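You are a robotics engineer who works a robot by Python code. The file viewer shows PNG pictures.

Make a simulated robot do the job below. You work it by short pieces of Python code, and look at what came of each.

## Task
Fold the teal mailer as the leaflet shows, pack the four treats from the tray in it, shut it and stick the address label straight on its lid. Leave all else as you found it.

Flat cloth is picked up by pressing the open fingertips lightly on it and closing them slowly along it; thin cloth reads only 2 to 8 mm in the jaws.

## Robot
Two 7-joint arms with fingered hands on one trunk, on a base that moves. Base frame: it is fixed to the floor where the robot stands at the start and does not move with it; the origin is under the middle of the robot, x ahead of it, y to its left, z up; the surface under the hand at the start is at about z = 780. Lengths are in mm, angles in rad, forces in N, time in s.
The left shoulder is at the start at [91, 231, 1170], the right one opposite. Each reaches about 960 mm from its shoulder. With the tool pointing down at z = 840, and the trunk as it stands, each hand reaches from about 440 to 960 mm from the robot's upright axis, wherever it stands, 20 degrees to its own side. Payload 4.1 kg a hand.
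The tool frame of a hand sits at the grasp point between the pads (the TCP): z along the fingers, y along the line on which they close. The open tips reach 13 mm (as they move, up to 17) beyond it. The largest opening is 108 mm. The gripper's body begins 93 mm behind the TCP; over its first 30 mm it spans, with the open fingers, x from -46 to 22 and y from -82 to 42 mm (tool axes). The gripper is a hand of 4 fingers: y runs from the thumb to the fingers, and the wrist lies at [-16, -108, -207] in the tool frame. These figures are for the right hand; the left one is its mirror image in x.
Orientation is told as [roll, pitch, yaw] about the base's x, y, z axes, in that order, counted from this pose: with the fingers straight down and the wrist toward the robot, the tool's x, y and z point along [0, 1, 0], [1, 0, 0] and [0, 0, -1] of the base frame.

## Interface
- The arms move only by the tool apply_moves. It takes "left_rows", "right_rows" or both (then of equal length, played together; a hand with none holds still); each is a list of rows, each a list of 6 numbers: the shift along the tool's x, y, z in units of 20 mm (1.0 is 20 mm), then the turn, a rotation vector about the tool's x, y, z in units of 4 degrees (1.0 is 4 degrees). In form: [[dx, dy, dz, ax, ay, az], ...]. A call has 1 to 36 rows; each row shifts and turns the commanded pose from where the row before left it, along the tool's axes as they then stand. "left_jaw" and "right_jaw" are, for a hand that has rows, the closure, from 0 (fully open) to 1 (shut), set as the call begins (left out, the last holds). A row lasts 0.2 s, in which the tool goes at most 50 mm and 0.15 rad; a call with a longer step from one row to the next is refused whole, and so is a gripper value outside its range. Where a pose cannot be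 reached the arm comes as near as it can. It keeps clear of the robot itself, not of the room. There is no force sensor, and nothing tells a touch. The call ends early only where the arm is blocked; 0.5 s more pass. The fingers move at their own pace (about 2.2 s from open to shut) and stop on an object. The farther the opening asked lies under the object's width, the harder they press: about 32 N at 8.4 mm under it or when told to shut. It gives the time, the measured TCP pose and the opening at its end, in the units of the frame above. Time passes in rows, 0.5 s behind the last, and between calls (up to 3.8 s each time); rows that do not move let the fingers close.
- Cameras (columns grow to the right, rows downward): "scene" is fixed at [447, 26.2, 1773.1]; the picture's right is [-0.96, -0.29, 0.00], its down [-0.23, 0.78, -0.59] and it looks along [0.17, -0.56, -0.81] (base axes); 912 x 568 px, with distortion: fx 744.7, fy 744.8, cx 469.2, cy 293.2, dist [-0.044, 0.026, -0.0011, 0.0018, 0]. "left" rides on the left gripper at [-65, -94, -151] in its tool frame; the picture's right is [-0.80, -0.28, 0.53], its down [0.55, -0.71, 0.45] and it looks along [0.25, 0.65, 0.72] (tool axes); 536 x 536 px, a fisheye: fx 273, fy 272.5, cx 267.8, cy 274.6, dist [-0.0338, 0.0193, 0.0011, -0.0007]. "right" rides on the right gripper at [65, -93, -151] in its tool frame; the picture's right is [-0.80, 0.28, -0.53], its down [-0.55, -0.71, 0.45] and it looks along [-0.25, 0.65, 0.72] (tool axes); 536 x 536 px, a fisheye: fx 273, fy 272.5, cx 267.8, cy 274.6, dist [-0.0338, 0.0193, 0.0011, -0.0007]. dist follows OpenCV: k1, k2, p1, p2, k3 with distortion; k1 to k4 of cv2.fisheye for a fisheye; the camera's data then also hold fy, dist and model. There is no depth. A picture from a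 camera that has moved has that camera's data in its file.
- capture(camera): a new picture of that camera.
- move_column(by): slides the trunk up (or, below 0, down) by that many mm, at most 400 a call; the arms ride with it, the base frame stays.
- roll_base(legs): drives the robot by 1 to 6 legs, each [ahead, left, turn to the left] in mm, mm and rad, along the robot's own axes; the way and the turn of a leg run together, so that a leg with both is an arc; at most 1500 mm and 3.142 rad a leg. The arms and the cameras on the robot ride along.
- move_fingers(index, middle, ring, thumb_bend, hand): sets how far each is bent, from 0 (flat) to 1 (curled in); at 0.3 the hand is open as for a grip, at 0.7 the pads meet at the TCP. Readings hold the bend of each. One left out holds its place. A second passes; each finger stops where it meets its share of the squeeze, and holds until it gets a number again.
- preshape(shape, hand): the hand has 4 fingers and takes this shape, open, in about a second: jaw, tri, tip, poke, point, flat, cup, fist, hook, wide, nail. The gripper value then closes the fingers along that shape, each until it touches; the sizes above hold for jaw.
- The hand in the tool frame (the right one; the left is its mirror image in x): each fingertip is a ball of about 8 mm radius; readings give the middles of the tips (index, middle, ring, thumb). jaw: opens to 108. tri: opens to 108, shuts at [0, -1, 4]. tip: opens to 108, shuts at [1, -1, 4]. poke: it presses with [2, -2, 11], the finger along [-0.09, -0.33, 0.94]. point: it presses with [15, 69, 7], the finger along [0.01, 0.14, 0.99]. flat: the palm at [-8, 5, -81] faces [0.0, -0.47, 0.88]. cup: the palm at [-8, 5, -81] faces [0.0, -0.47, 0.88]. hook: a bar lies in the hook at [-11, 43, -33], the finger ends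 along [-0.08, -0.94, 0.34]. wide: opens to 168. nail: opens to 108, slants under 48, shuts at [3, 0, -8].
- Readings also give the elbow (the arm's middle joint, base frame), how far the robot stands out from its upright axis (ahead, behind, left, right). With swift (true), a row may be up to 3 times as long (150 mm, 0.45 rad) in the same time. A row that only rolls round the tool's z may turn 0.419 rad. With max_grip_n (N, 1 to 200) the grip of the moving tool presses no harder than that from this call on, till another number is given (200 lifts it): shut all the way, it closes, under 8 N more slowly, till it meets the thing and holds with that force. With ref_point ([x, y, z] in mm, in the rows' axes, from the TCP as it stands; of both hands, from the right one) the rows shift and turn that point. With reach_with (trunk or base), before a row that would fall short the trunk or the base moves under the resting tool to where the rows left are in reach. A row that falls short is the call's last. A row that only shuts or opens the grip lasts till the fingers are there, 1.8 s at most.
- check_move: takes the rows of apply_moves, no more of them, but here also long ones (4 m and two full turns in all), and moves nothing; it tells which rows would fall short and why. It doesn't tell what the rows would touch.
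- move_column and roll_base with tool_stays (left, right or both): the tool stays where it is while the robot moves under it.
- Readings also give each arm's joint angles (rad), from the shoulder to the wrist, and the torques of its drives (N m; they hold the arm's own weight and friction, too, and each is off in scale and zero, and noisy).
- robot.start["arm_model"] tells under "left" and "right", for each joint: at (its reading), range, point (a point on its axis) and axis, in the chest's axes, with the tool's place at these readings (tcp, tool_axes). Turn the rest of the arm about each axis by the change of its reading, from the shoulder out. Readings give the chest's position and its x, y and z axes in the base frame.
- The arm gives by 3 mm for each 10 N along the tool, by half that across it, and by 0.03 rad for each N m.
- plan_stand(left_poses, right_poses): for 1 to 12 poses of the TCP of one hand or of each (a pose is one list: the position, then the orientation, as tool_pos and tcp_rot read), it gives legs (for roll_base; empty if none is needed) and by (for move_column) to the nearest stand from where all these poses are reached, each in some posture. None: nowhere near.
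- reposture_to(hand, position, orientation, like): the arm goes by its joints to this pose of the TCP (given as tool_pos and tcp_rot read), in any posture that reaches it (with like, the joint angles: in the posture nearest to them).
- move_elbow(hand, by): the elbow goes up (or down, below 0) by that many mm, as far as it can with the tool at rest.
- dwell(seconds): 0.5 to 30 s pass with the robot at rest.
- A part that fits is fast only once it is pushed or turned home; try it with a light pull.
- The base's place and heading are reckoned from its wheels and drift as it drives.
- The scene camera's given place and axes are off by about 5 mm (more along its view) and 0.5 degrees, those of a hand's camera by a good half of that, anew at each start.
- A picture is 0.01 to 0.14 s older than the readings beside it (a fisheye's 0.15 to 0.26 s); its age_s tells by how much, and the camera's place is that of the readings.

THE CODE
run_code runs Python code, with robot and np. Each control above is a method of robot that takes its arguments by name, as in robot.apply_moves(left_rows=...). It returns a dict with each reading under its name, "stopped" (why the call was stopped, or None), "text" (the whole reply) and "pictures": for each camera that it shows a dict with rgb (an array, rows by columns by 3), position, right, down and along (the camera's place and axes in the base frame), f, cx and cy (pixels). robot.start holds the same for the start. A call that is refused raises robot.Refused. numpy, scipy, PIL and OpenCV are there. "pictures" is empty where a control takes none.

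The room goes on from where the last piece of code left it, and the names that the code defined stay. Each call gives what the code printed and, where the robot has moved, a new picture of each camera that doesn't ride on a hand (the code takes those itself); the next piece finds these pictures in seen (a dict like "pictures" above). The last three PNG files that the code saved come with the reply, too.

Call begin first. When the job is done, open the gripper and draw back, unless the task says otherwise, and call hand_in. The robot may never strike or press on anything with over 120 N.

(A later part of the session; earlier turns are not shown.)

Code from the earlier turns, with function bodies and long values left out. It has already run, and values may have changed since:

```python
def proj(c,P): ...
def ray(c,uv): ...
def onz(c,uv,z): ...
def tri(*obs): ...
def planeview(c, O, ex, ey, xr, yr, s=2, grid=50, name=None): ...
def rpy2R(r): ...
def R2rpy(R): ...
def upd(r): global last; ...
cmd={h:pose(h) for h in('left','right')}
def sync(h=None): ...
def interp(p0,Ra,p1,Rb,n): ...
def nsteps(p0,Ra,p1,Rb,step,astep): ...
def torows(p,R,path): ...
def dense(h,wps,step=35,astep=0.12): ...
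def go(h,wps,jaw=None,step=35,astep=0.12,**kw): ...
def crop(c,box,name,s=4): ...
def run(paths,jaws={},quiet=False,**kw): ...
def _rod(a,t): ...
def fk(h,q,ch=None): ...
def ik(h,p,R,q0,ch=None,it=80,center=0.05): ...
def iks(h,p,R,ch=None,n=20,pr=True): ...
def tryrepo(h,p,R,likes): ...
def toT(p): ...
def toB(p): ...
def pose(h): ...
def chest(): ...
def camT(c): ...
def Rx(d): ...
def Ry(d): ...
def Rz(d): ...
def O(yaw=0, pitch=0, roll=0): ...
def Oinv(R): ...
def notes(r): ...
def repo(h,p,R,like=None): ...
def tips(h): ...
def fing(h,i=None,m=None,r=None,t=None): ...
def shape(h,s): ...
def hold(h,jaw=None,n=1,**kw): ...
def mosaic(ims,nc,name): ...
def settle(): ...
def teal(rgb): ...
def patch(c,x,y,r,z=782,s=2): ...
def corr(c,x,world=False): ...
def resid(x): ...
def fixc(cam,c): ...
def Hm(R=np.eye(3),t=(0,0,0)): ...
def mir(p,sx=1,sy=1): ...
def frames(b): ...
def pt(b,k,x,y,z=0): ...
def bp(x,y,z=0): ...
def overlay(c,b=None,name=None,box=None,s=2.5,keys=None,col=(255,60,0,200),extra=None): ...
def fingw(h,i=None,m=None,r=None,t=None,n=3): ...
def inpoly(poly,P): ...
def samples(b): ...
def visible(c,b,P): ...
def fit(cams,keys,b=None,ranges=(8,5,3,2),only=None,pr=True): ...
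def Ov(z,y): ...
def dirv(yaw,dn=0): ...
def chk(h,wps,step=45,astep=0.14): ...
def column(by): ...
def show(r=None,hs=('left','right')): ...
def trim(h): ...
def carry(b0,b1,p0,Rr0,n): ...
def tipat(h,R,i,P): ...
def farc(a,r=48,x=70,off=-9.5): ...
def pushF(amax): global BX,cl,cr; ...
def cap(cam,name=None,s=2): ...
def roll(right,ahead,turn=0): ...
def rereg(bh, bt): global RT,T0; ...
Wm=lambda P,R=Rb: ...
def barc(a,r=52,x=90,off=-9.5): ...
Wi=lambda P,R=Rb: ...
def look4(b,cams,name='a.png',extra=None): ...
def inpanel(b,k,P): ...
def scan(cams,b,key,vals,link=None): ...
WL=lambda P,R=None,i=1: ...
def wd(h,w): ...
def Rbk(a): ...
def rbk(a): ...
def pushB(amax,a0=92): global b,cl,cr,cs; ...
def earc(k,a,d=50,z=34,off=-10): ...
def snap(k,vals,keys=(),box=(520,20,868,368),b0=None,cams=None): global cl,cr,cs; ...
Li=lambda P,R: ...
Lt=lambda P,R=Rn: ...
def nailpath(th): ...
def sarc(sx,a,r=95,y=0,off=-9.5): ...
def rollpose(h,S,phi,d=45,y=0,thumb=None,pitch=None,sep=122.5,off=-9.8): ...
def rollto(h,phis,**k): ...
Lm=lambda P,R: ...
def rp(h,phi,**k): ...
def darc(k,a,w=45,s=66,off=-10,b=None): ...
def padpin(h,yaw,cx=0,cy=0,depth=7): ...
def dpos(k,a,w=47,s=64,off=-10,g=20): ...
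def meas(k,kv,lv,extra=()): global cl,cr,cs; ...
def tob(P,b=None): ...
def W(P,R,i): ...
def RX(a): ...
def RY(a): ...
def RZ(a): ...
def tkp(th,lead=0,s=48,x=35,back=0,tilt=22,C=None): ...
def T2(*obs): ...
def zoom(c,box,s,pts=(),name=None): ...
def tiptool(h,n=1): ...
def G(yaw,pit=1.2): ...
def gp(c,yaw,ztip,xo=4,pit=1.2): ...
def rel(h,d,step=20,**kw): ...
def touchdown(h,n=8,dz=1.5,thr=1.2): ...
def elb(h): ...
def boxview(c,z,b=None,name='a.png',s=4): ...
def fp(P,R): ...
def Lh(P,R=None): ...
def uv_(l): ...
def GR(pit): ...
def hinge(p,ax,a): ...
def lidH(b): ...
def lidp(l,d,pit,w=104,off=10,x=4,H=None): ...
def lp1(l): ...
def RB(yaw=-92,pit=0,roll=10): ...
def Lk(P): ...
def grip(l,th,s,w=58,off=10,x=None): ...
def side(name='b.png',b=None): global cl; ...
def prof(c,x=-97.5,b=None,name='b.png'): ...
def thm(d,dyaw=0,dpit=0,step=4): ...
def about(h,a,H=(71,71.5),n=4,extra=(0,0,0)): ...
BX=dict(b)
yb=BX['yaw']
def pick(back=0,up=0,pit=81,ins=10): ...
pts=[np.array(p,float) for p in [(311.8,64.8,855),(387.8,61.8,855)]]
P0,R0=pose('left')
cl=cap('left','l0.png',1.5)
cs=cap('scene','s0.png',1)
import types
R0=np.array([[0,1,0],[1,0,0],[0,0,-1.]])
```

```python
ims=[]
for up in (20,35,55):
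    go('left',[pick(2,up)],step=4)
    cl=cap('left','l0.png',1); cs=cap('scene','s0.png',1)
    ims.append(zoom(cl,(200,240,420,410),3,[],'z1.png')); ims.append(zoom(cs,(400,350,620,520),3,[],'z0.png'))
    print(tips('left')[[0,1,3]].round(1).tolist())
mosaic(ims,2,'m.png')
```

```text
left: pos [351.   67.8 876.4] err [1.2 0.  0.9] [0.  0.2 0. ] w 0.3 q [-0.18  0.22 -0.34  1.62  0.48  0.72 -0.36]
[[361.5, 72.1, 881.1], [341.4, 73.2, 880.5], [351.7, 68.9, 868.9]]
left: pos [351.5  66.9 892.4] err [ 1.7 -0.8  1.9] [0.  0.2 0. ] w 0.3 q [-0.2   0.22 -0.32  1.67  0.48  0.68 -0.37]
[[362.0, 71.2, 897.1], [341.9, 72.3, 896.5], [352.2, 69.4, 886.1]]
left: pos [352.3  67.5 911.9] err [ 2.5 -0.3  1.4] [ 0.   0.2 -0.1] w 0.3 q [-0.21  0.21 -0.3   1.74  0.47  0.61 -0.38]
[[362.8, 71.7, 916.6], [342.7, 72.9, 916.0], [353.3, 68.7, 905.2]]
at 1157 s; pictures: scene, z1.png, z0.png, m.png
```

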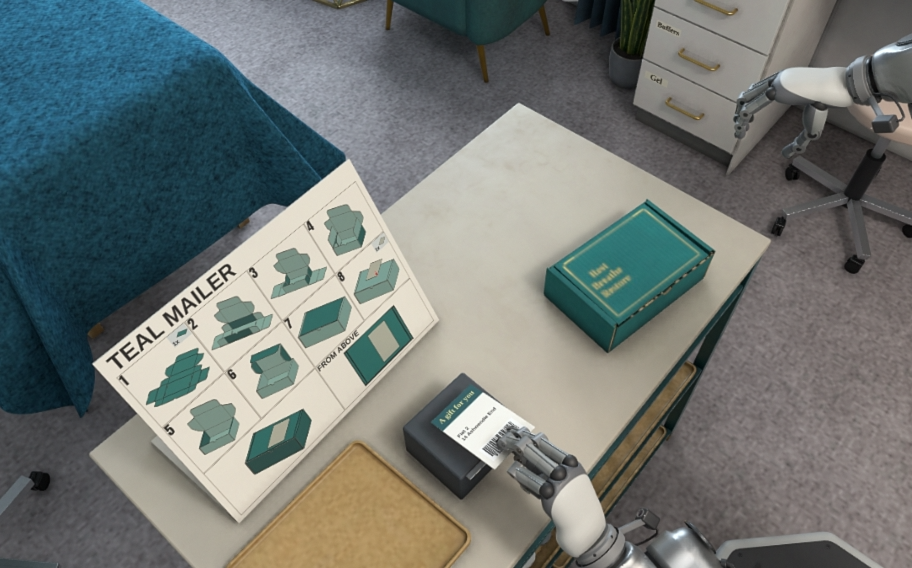

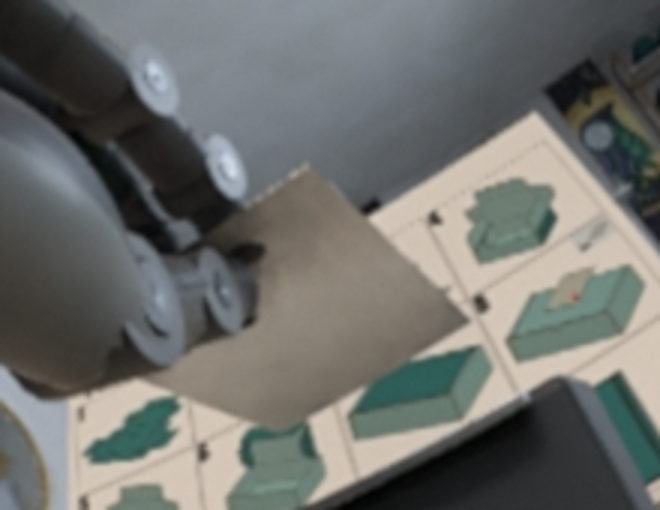

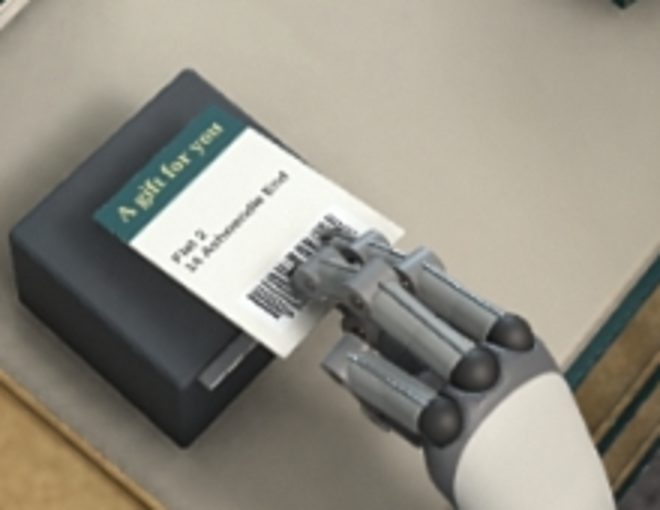

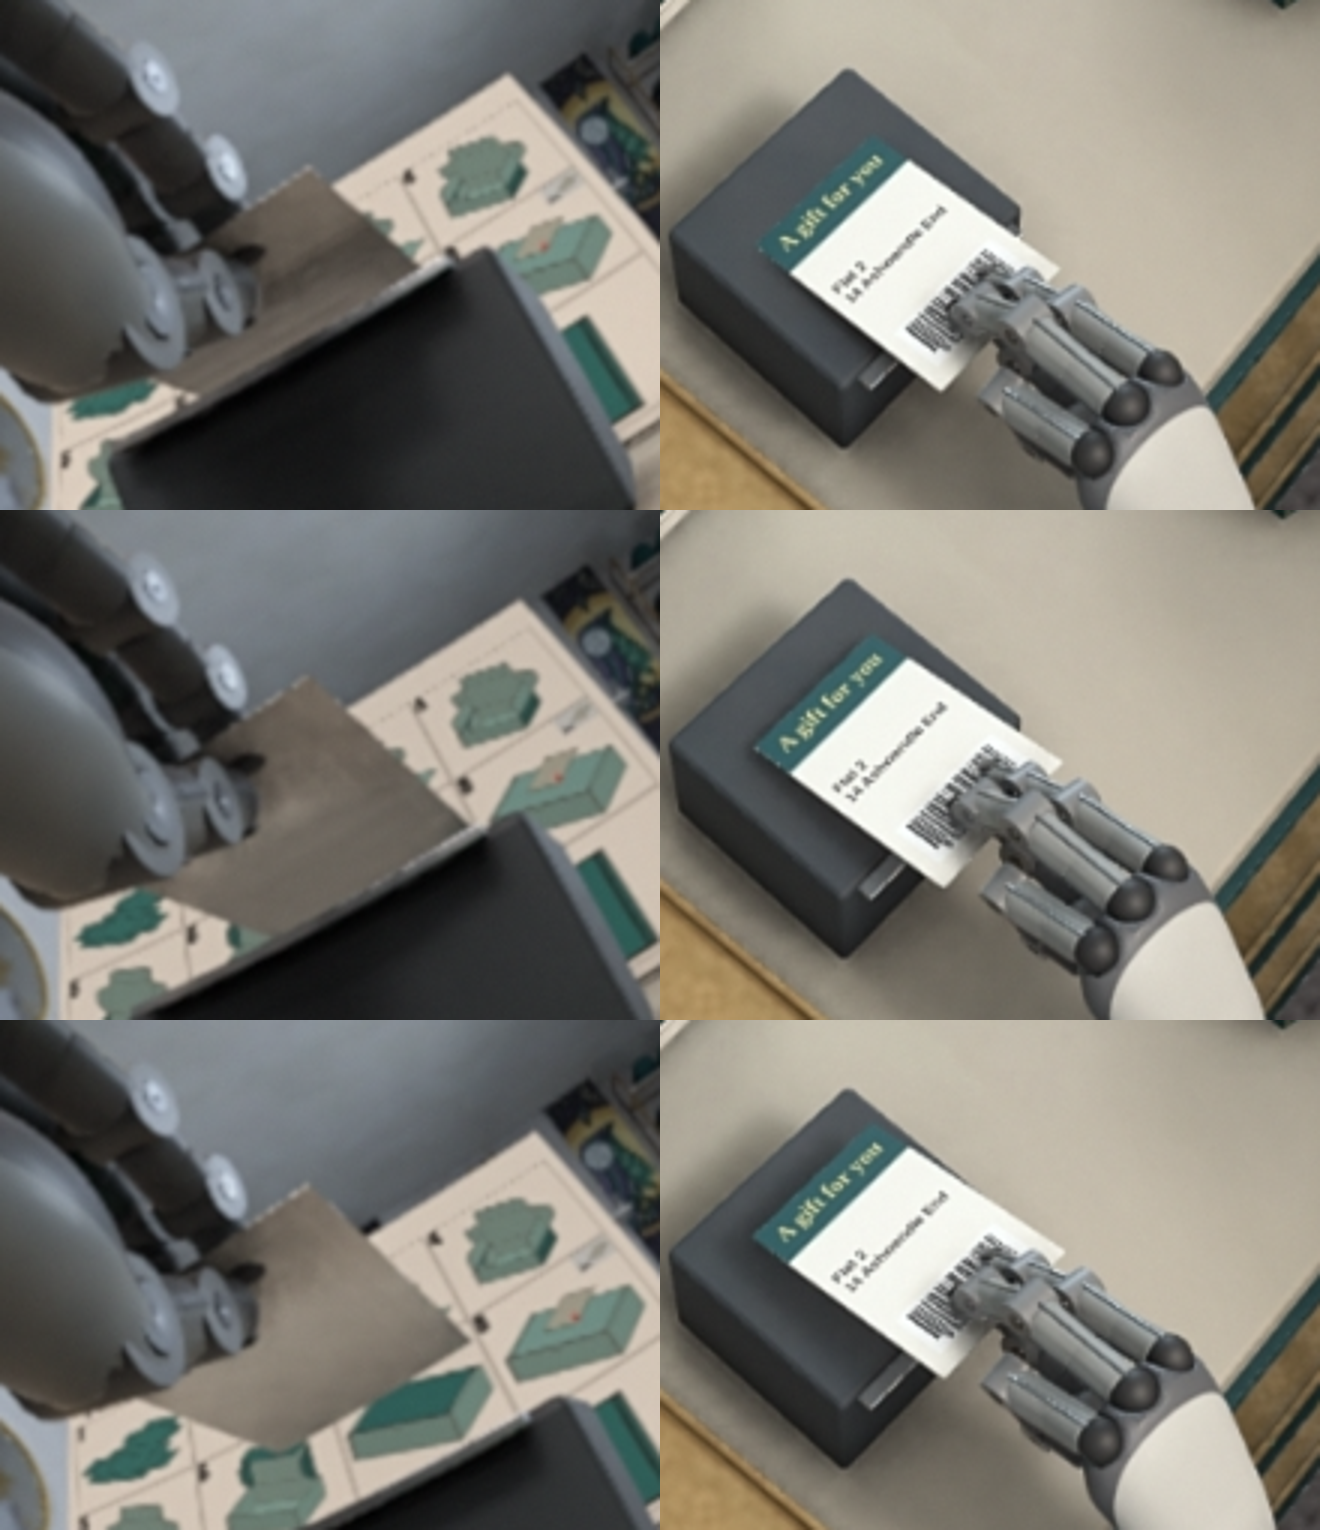

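```python
from scipy.optimize import least_squares
LC={'NL':np.array([-38,0,0.]),'NR':np.array([38,0,0.]),'FL':np.array([-38,114,0.]),'FR':np.array([38,114,0.])}
def labR(x): return RZ(x[3])@RX(x[4])@RY(x[5])
def labpts(x): return {k:x[:3]+labR(x)@v for k,v in LC.items()}
def fitlab(obs,x0):
    def f(x):
        P=labpts(x); return np.concatenate([proj(c,P[k])-np.array(uv) for c,k,uv in obs])
    r=least_squares(f,np.array(x0,float)); return r.x,r.fun
zoom(cl,(230,280,380,400),7,[],'z1.png'); zoom(cs,(420,370,550,480),8,[],'z0.png')
obs=[(cl,'NR',(302,295)),(cl,'FR',(356.7,347.7)),(cl,'FL',(293.3,384)),(cs,'NR',(535,427.7)),(cs,'NL',(495,469.3)),(cs,'FL',(431,421.7)),(cs,'FR',(470.7,385))]
xl,res=fitlab(obs,[350,60,912,-2,-10,0]); print(xl.round(1),res.round(1))
print(fitlab(obs[:3],xl)[0].round(1), fitlab(obs[3:],xl)[0].round(1))
print(pose('left')[0])
```

```text
[346.9  56.8 916.8  -2.9 -14.1   0.2] [ 0.5 -0.6  1.1 -0.5 -0.1 -0.7  0.1  0.4 -1.   0.7 -0.9  1.3 -0.3  0.4]
[345.7  61.1 918.3  -2.7 -14.7  -0.5] [352.8  59.9 903.9  -2.5 -12.6   0.5]
[352.31270285  67.48125228 911.9       ]
at 1157 s; pictures: z1.png, z0.png
```

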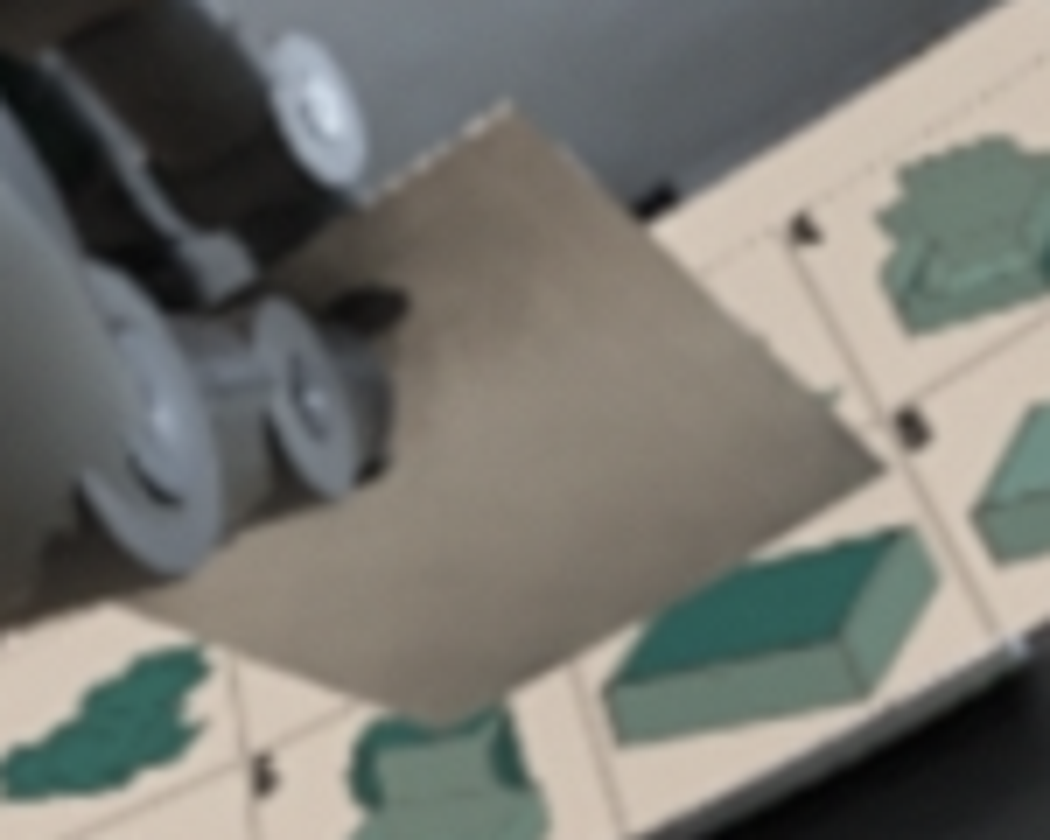

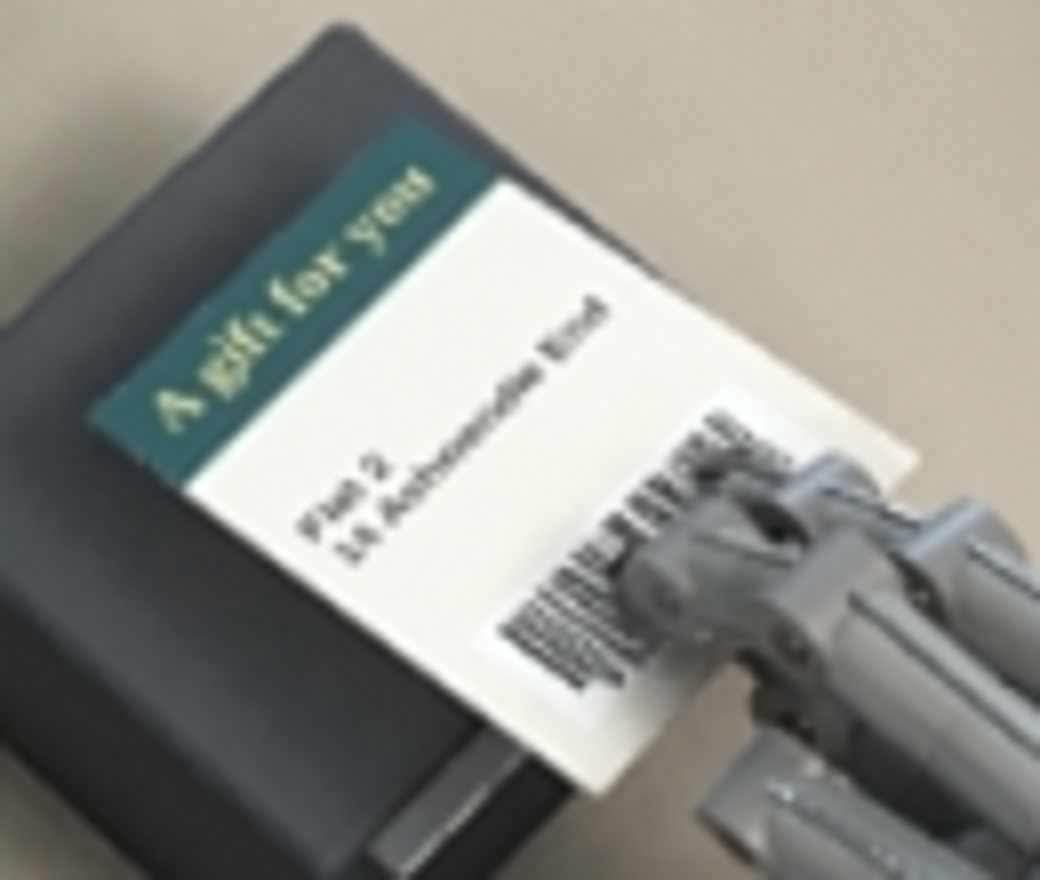

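```python
pL,RL=pose('left')
xl=np.array([349.4,58.7,914.0,-2.7,-14.0,0])
LT=(RL.T@(xl[:3]-pL), RL.T@labR(xl))
print(LT[0].round(1)); 
def labnow():
    p,R=pose('left'); return {k:p+R@(LT[0]+LT[1]@v) for k,v in LC.items()}
def place(pit,up=0,bx=20,fy=58.2,dyaw=0.4,zl=71.7):
    R=O(yb+dyaw,pit); far=LT[0]+LT[1]@np.array([0,114,0.])
    return bp(bx,fy,zl+up)-R@far, R
print(yb,BX)
print(place(72)[0], tob(place(72)[0],BX))
wps=[(np.array([400,50,950.]),O(-3,76)),place(72,50)]
chk('left',wps+[place(72,0)])
# leaflet top view rectified
im=cs['rgb']
src=np.float32([[344.5,350],[394,306],[413.5,340],[366,386]])
zoom(cs,(330,290,430,400),8,[],'z0.png')
```

```text
[ 2.5  0.7 -9.1]
-9.830818634081183 {'x': 739.5593711981659, 'y': 130.4432657982156, 'z': 781.9452580663716, 'yaw': -9.830818634081183, 'pit': 0, 'rol': 0, 'F': 89, 'B': 90, 'LID': 91.97675646683187, 'TK': 90, 'FL': 90, 'FR': 90, 'BL': 90, 'BR': 90, 'SL': 90, 'SR': 89.84472665665724, 'TL': 90, 'TR': 90, 'IL': 90, 'IR': 90, 'DL': 92, 'DR': 93}
[755.27787587  88.9006587  894.75831442] [ 22.5806618  -38.24883405 112.81305635]
12 every row is in reach
left fingertips at the last pose, as now bent (base frame): [[366.0, -756.0, 900.0], [377.0, -739.0, 900.0], [324.0, -685.0, 914.0], [366.0, -746.0, 890.0]]
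at 1157 s; pictures: scene, z0.png
```

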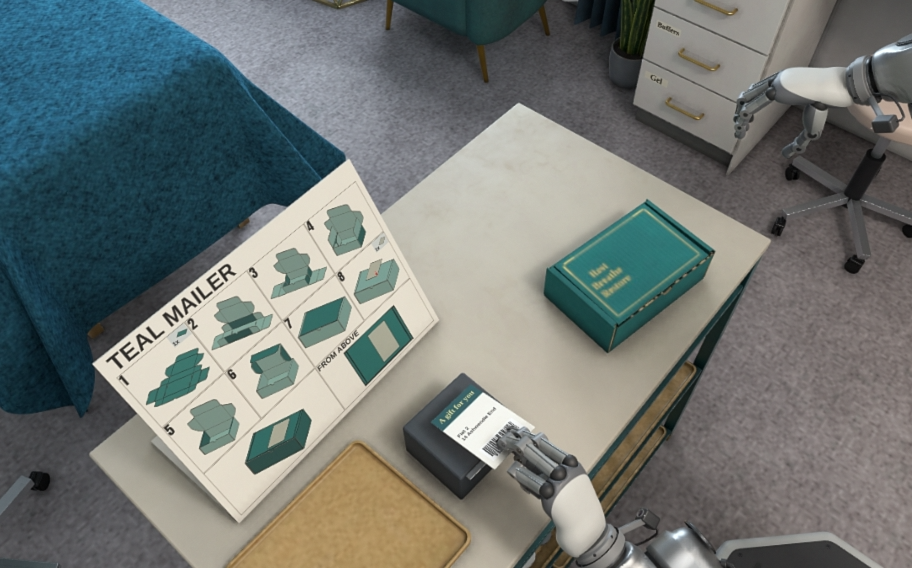

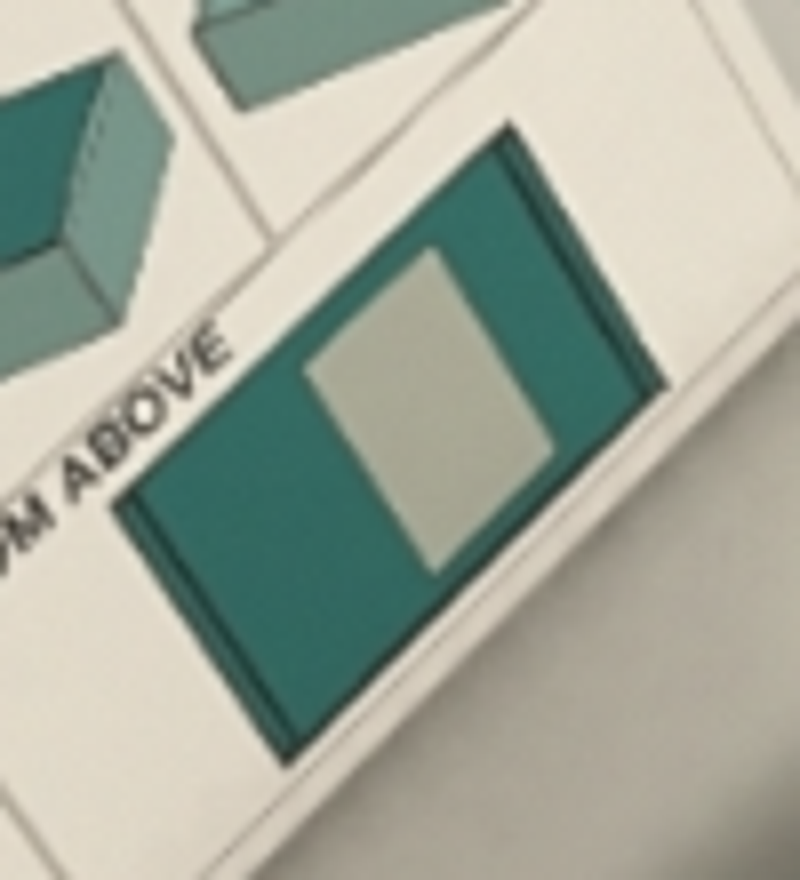

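```python
import cv2
Hh=cv2.getPerspectiveTransform(np.float32([[110,503],[511,120],[669,385],[286,769]]),np.float32([[-1,1],[1,1],[1,-1],[-1,-1]]))
print(cv2.perspectiveTransform(np.float32([[[303,371],[432,244],[557,450],[434,578],[135,487],[497,142]]]),Hh).round(3))
go('left',wps,step=20)
trim('left'); show()
print({k:tob(v,BX).round(1) for k,v in labnow().items()})
cl=cap('left','l0.png',1.5); cs=cap('scene','s0.png',1)
zoom(cs,(520,170,760,380),5,list(labnow().values()),'z0.png')
```

```text
[[[-0.162  0.76 ]
  [ 0.496  0.775]
  [ 0.493 -0.774]
  [-0.162 -0.799]
  [-0.896  0.965]
  [ 0.91   0.96 ]]]
left: pos [757.9  88.8 945.4] err [ 2.6 -0.1  0.6] [-0.1 -0.2 -0. ] w 0.3 q [ 0.13 -0.11 -0.86  1.66  1.37  0.71 -1.56]
left: pos [754.5  87.9 944.2] err [-0.7 -1.  -0.6] [ 0.2  0.3 -0.2] w 0.3 q [ 0.14 -0.09 -0.87  1.66  1.38  0.73 -1.56]
right: pos [949.   60.5 998.7] err [-1.   0.5 -1.3] [ 0.2  0.  -0.2] w 58.5 q [ 0.5   1.47 -0.99  2.3   0.33 -0.81  1.3 ]
{'NL': array([-18.5, -47.8, 165.8]), 'NR': array([ 57.5, -47.9, 165.6]), 'FL': array([-18.5,  57.2, 121.5]), 'FR': array([ 57.5,  57.1, 121.3])}
at 1163 s; pictures: scene, l0.png, s0.png, z0.png
```

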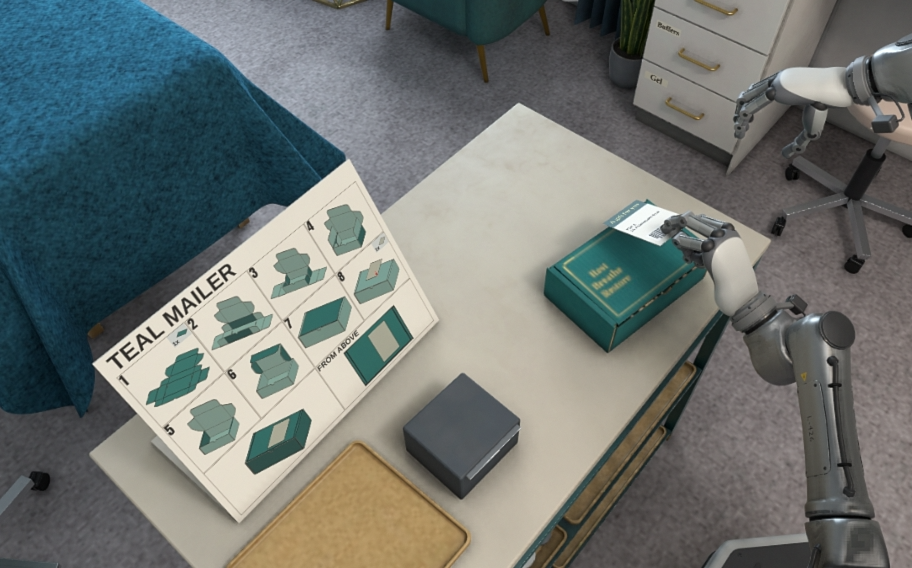

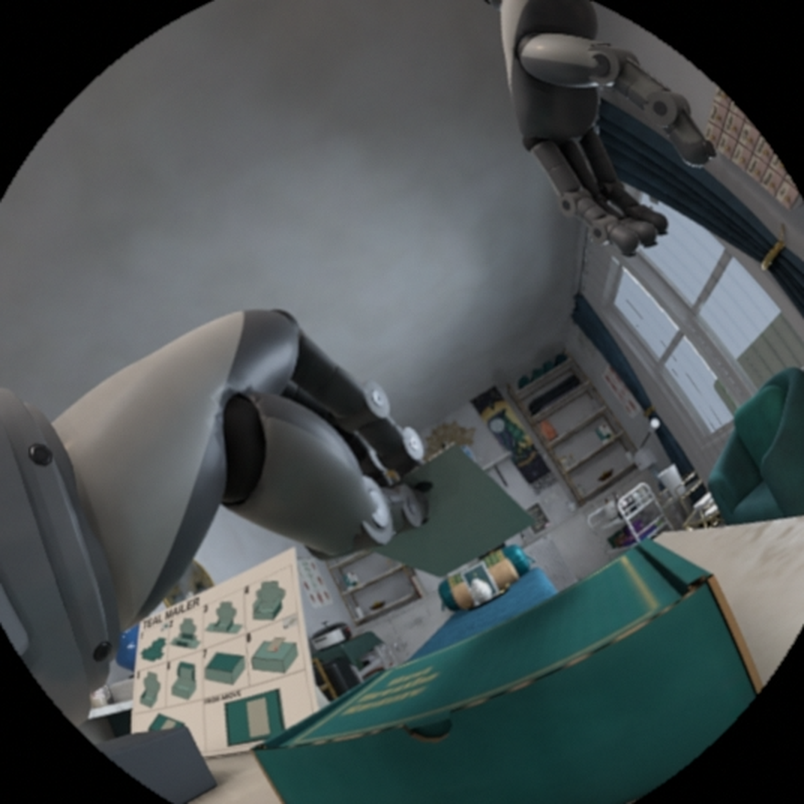

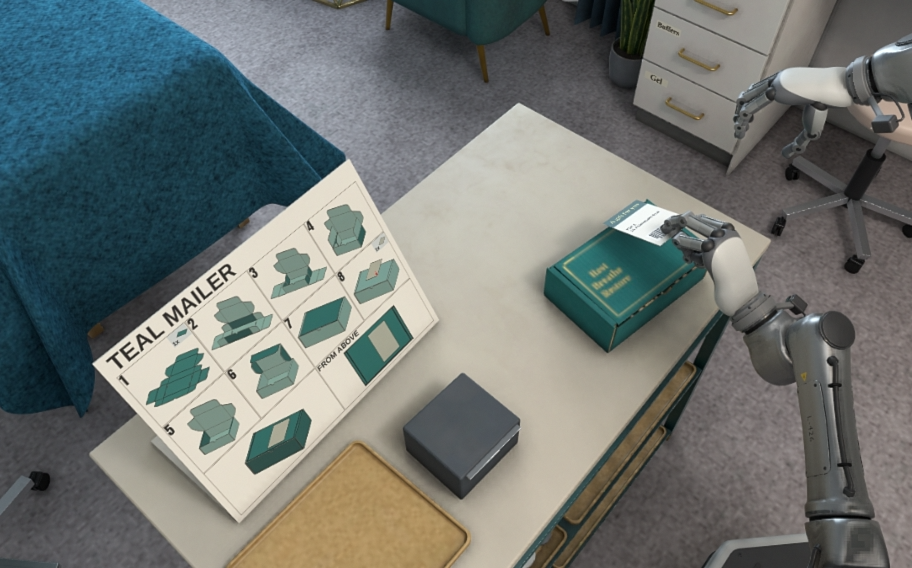

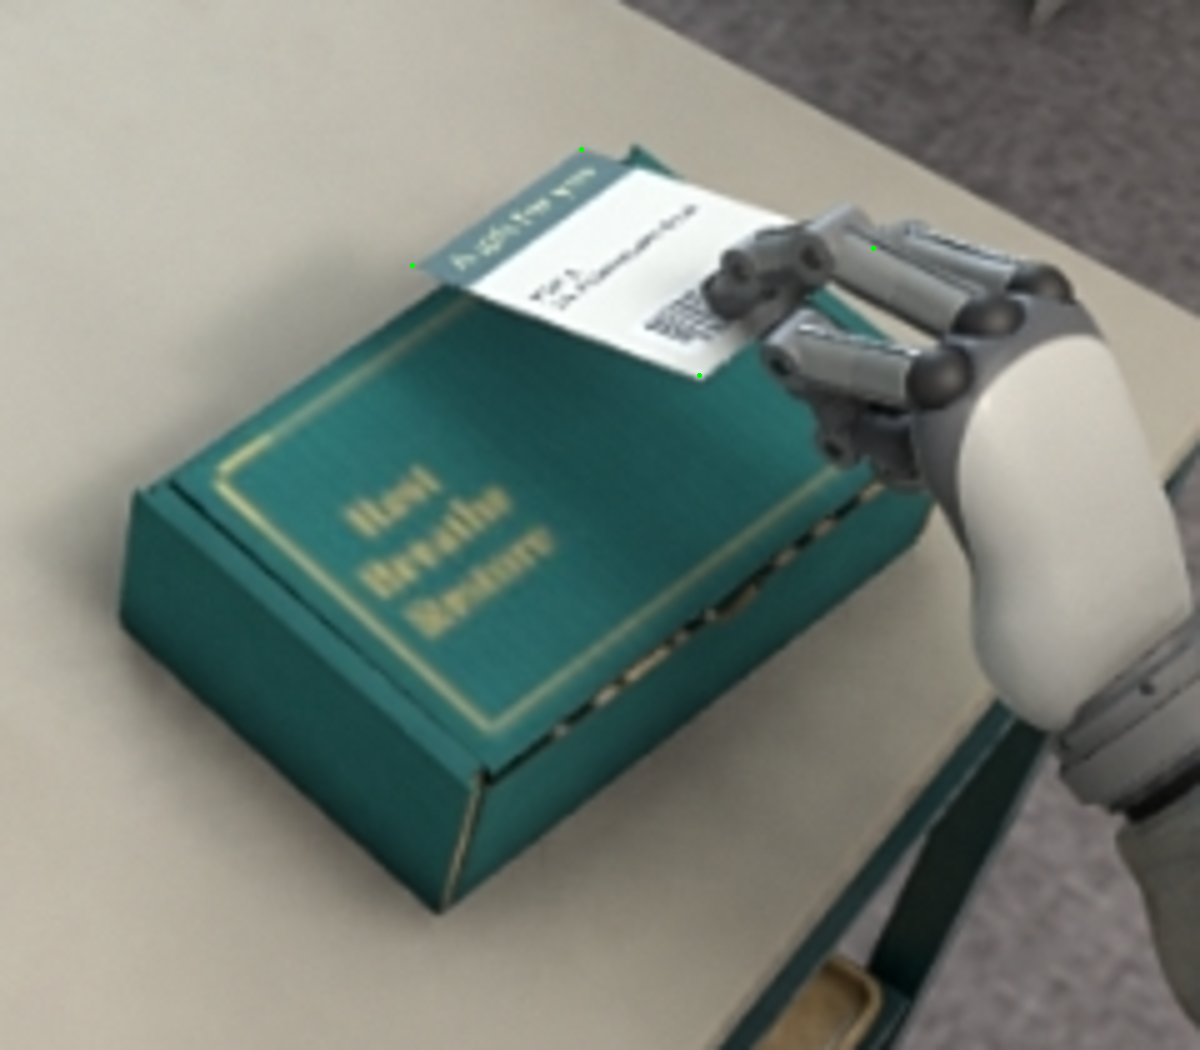

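```python
shape('right','poke')
print(tiptool('right'))
def pk(x,y,z,yaw=60,pit=25):
    R=O(yb+yaw,pit); return bp(x,y,z)-R@tiptool('right')[0], R
w2=[pk(110,50,170),pk(90,55,150)]
chk('right',w2+[pk(20,50,110),pk(20,50,82)])
```

```text
[[  3.1   3.4   3.3]
 [-10.2  -4.1 -45. ]
 [-27.3  -7.7 -54.7]
 [  6.2  -1.3 -41.9]]
10 every row is in reach
right fingertips at the last pose, as now bent (base frame): [[442.0, -789.0, 863.0], [423.0, -813.0, 904.0], [424.0, -832.0, 912.0], [420.0, -797.0, 903.0]]
at 1164 s; pictures: scene
```

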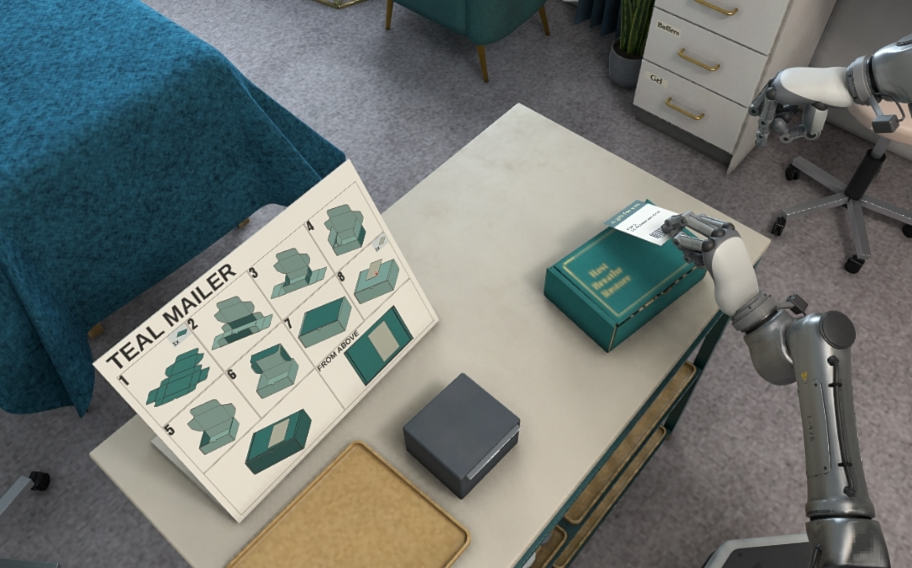

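```python
go('right',w2,step=20)
go('left',[place(72,12)],step=8)
trim('left'); show()
print({k:tob(v,BX).round(1) for k,v in labnow().items()})
cl=cap('left','l0.png',1.5); cr=cap('right','r0.png',1.8); cs=cap('scene','s0.png',1)
L=list(labnow().values())+[bp(x,y,z) for x in(-102.5,102.5) for y,z in((71,72),(-68.6,68))]
zoom(cs,(520,170,760,380),5,L,'z0.png'); zoom(cr,(60,130,500,480),2.6,L,'z1.png'); zoom(cl,(100,240,536,536),2.6,L,'z2.png')
```

```text
right: pos [841.5 165.2 932.9] err [-1.5 -3.6 -0.6] [ 0.2  0.3 -0. ] w 0.1 q [ 0.84  1.18 -1.39  1.75  0.49  0.06  0.73]
left: pos [755.2  88.3 908.5] err [-0.  -0.6  1.7] [ 0.3  0.3 -0. ] w 0.1 q [ 0.23 -0.03 -0.99  1.55  1.4   0.89 -1.45]
left: pos [754.3  88.5 905.9] err [-1.  -0.4 -0.9] [-0.2  0.  -0.2] w 0.1 q [ 0.23 -0.03 -0.99  1.55  1.42  0.9  -1.45]
right: pos [841.6 165.1 933.1] err [-1.5 -3.7 -0.4] [ 0.2  0.3 -0. ] w 0.1 q [ 0.84  1.18 -1.39  1.75  0.49  0.06  0.73]
{'NL': array([-18.9, -47.2, 127.3]), 'NR': array([ 57.1, -47.3, 127.6]), 'FL': array([-18.6,  57.5,  82.3]), 'FR': array([57.4, 57.5, 82.6])}
Traceback (most recent call last):
  File "code200", line 7, in <module>
    zoom(cs,(520,170,760,380),5,L,'z0.png'); zoom(cr,(60,130,500,480),2.6,L,'z1.png'); zoom(cl,(100,240,536,536),2.6,L,'z2.png')
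                                             ~~~~^^^^^^^^^^^^^^^^^^^^^^^^^^^^^^^^^^^^
  File "code116", line 4, in zoom
    im=Image.fromarray(np.asarray(c['rgb']).astype(np.uint8)).crop(box).resize(((box[2]-box[0])*s,(box[3]-box[1])*s),Image.BICUBIC)
TypeError: 'float' object cannot be interpreted as an integer
at 1170 s; pictures: scene, r0.png, s0.png, z0.png
```

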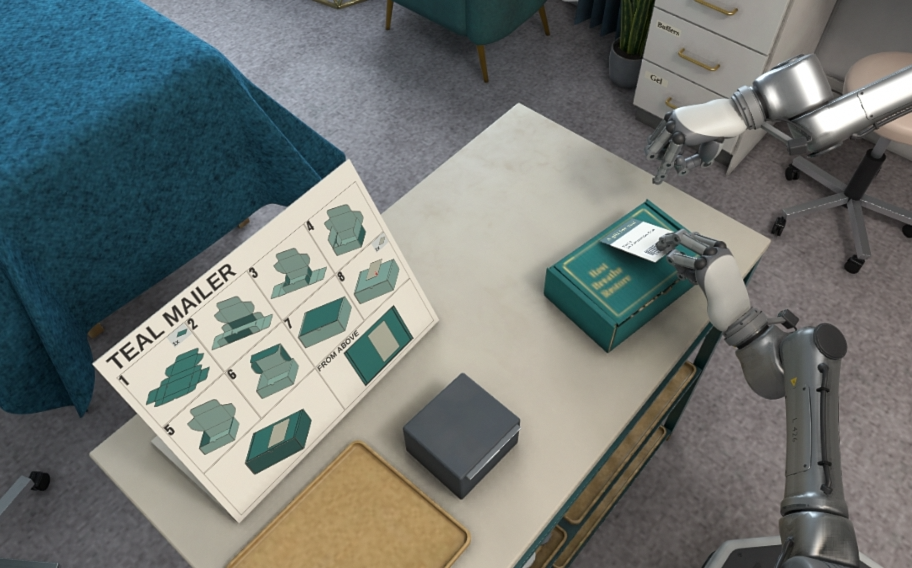

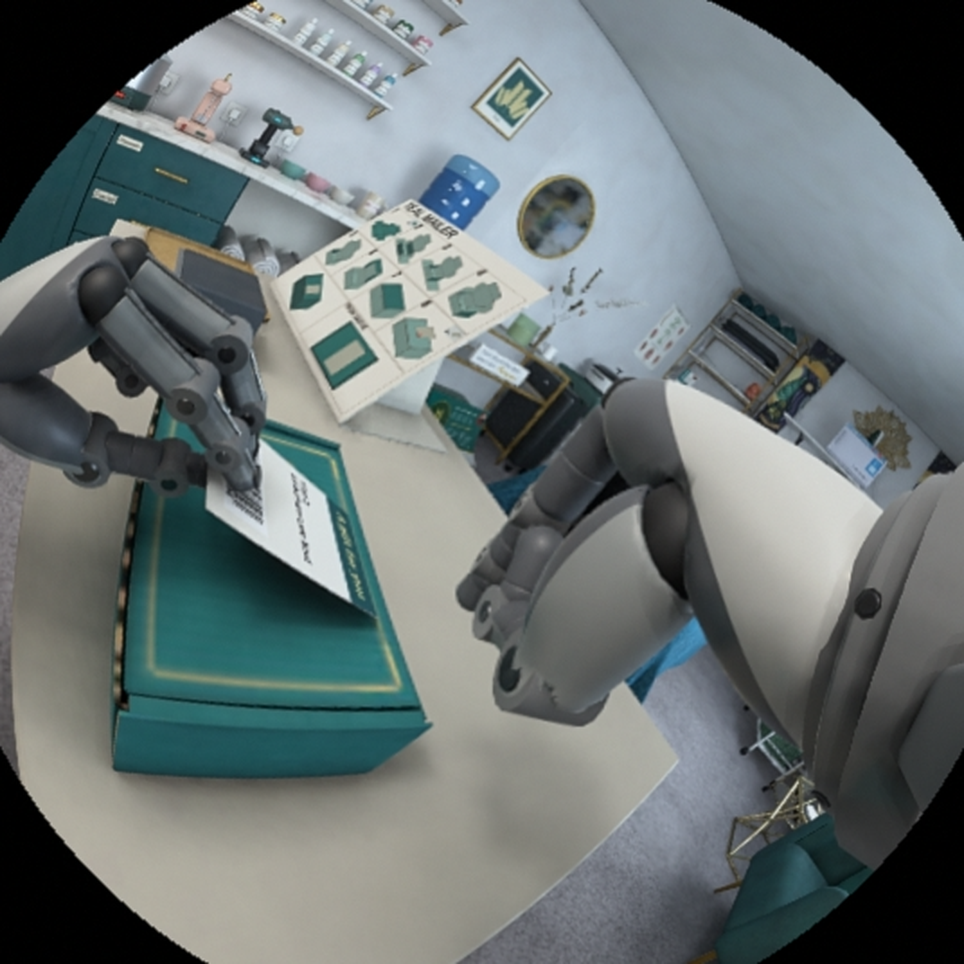

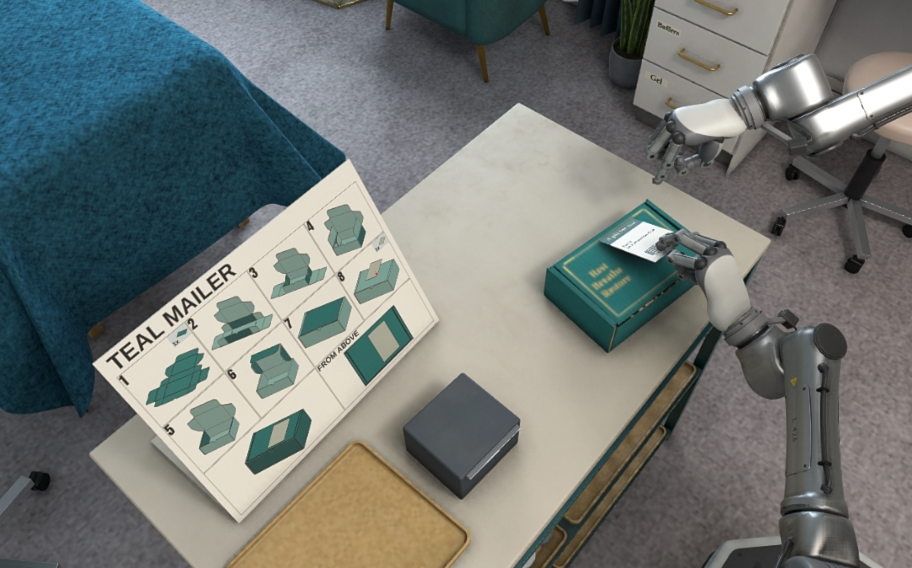

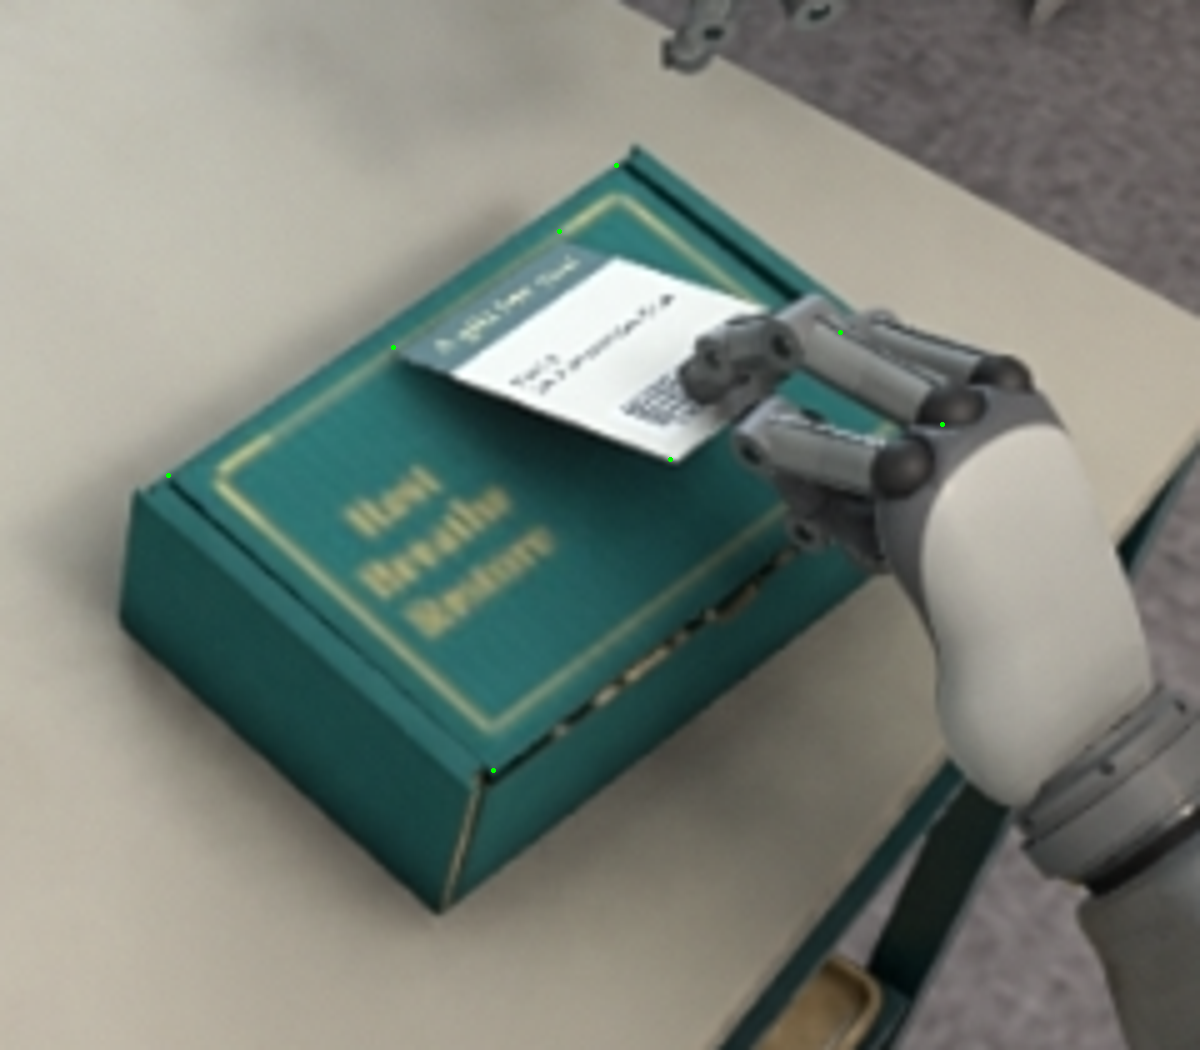

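```python
zoom(cr,(50,210,260,440),5,L,'z1.png'); zoom(cl,(200,270,420,440),5,L,'z2.png')
boxview(cs,71.5,BX,'z0.png',4)
print(tiptool('left'))
```

```text
[[-10.3   5.4   3.9]
 [ 10.1   5.5   3.5]
 [ 27.   -4.4 -70.8]
 [ -0.6  -7.6   2.6]]
at 1170 s; pictures: z1.png, z2.png, z0.png
```

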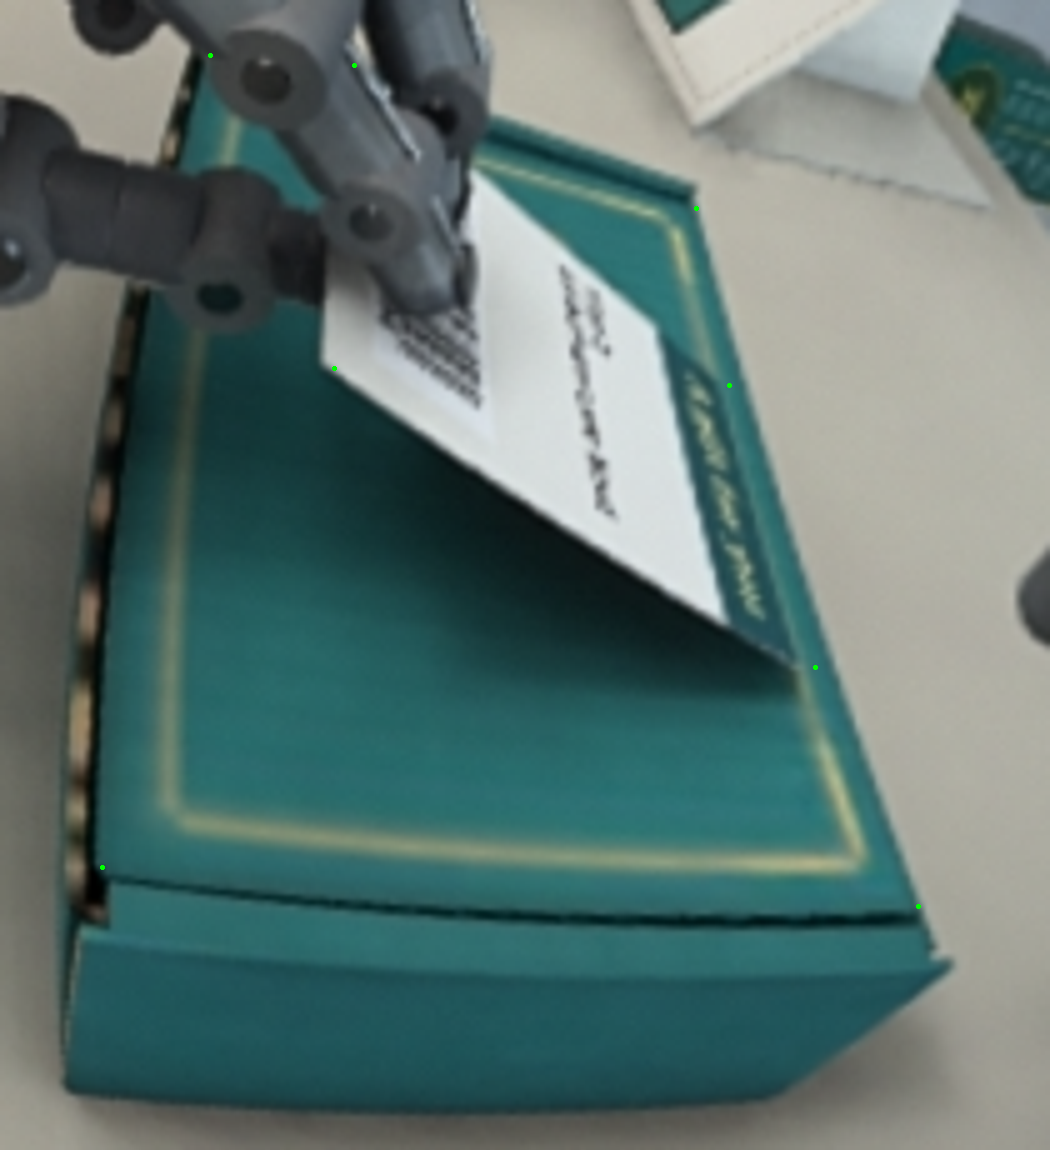

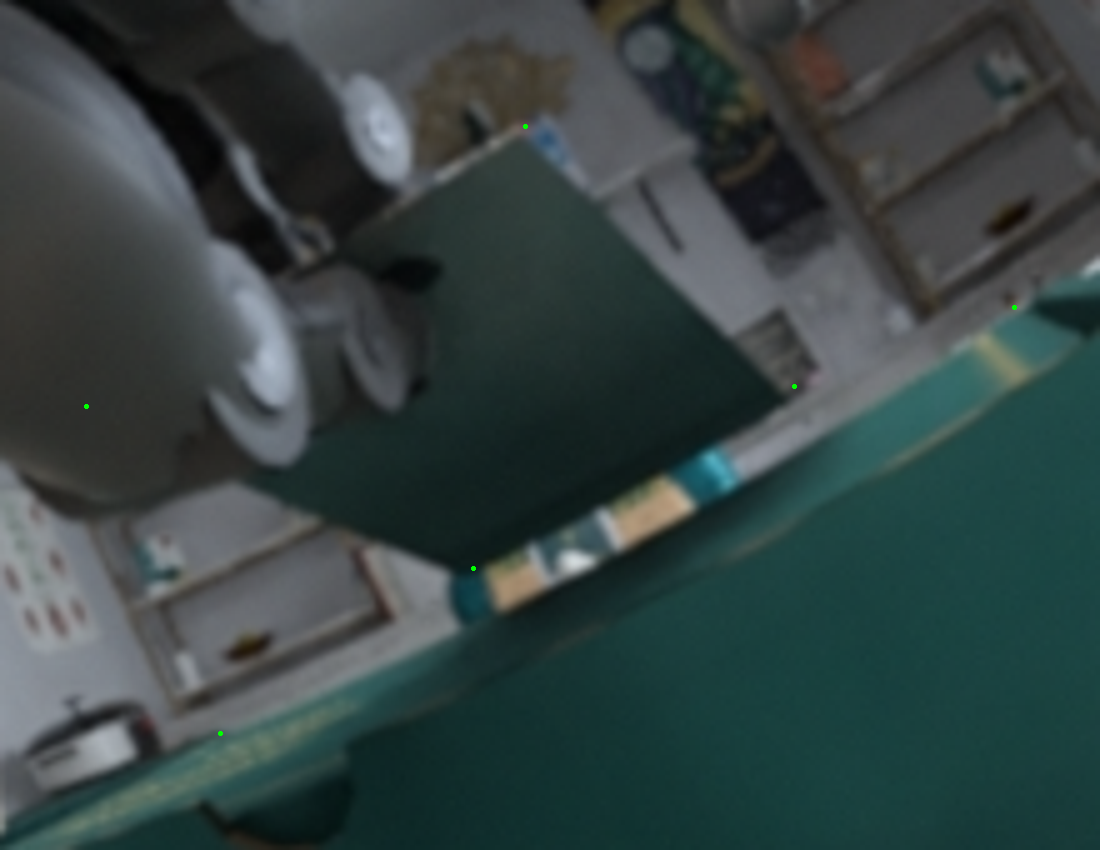

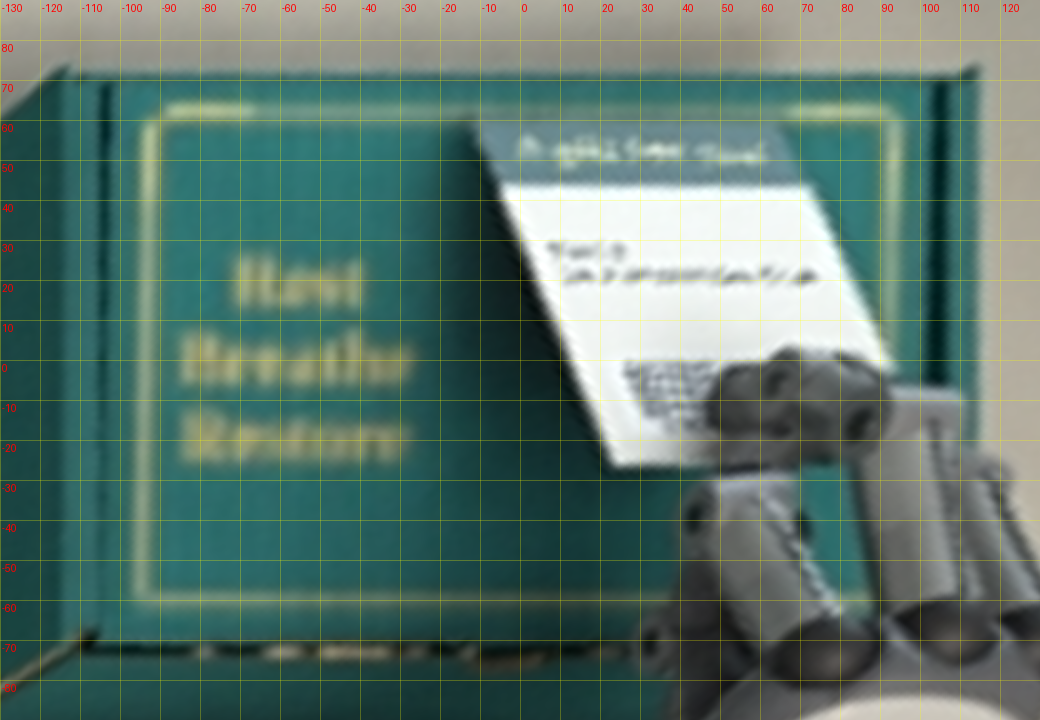

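```python
obs=[(cr,'NR',(114.2,282.8)),(cr,'FR',(209.4,343.6)),(cl,'NR',(304.2,296)),(cl,'FR',(358,349.6)),(cl,'FL',(293.6,385)),(cs,'NL',(655,262.6)),(cs,'FL',(599.6,241)),(cs,'FR',(632.6,218))]
p,R=pose('left')
x0=np.r_[p+R@LT[0],yb,-23,0]
xl,res=fitlab(obs,x0); print(xl.round(1),res.round(1), x0.round(1))
print({k:tob(v,BX).round(1) for k,v in labpts(xl).items()})
```

```text
[749.8  78.7 908.8  -9.6 -24.    0.1] [-0.5  0.3 -0.2 -0.2 -0.1 -0.5  0.6 -0.3 -0.2  0.3 -0.5 -0.2 -0.6 -0.  -0.7 -0.2] [750.3  80.6 909.4  -9.8 -23.    0. ]
{'NL': array([-19. , -49.3, 126.9]), 'NR': array([ 57. , -49.1, 126.8]), 'FL': array([-19.4,  54.8,  80.6]), 'FR': array([56.6, 55.1, 80.5])}
at 1170 s; pictures: none, as the robot has not moved
```

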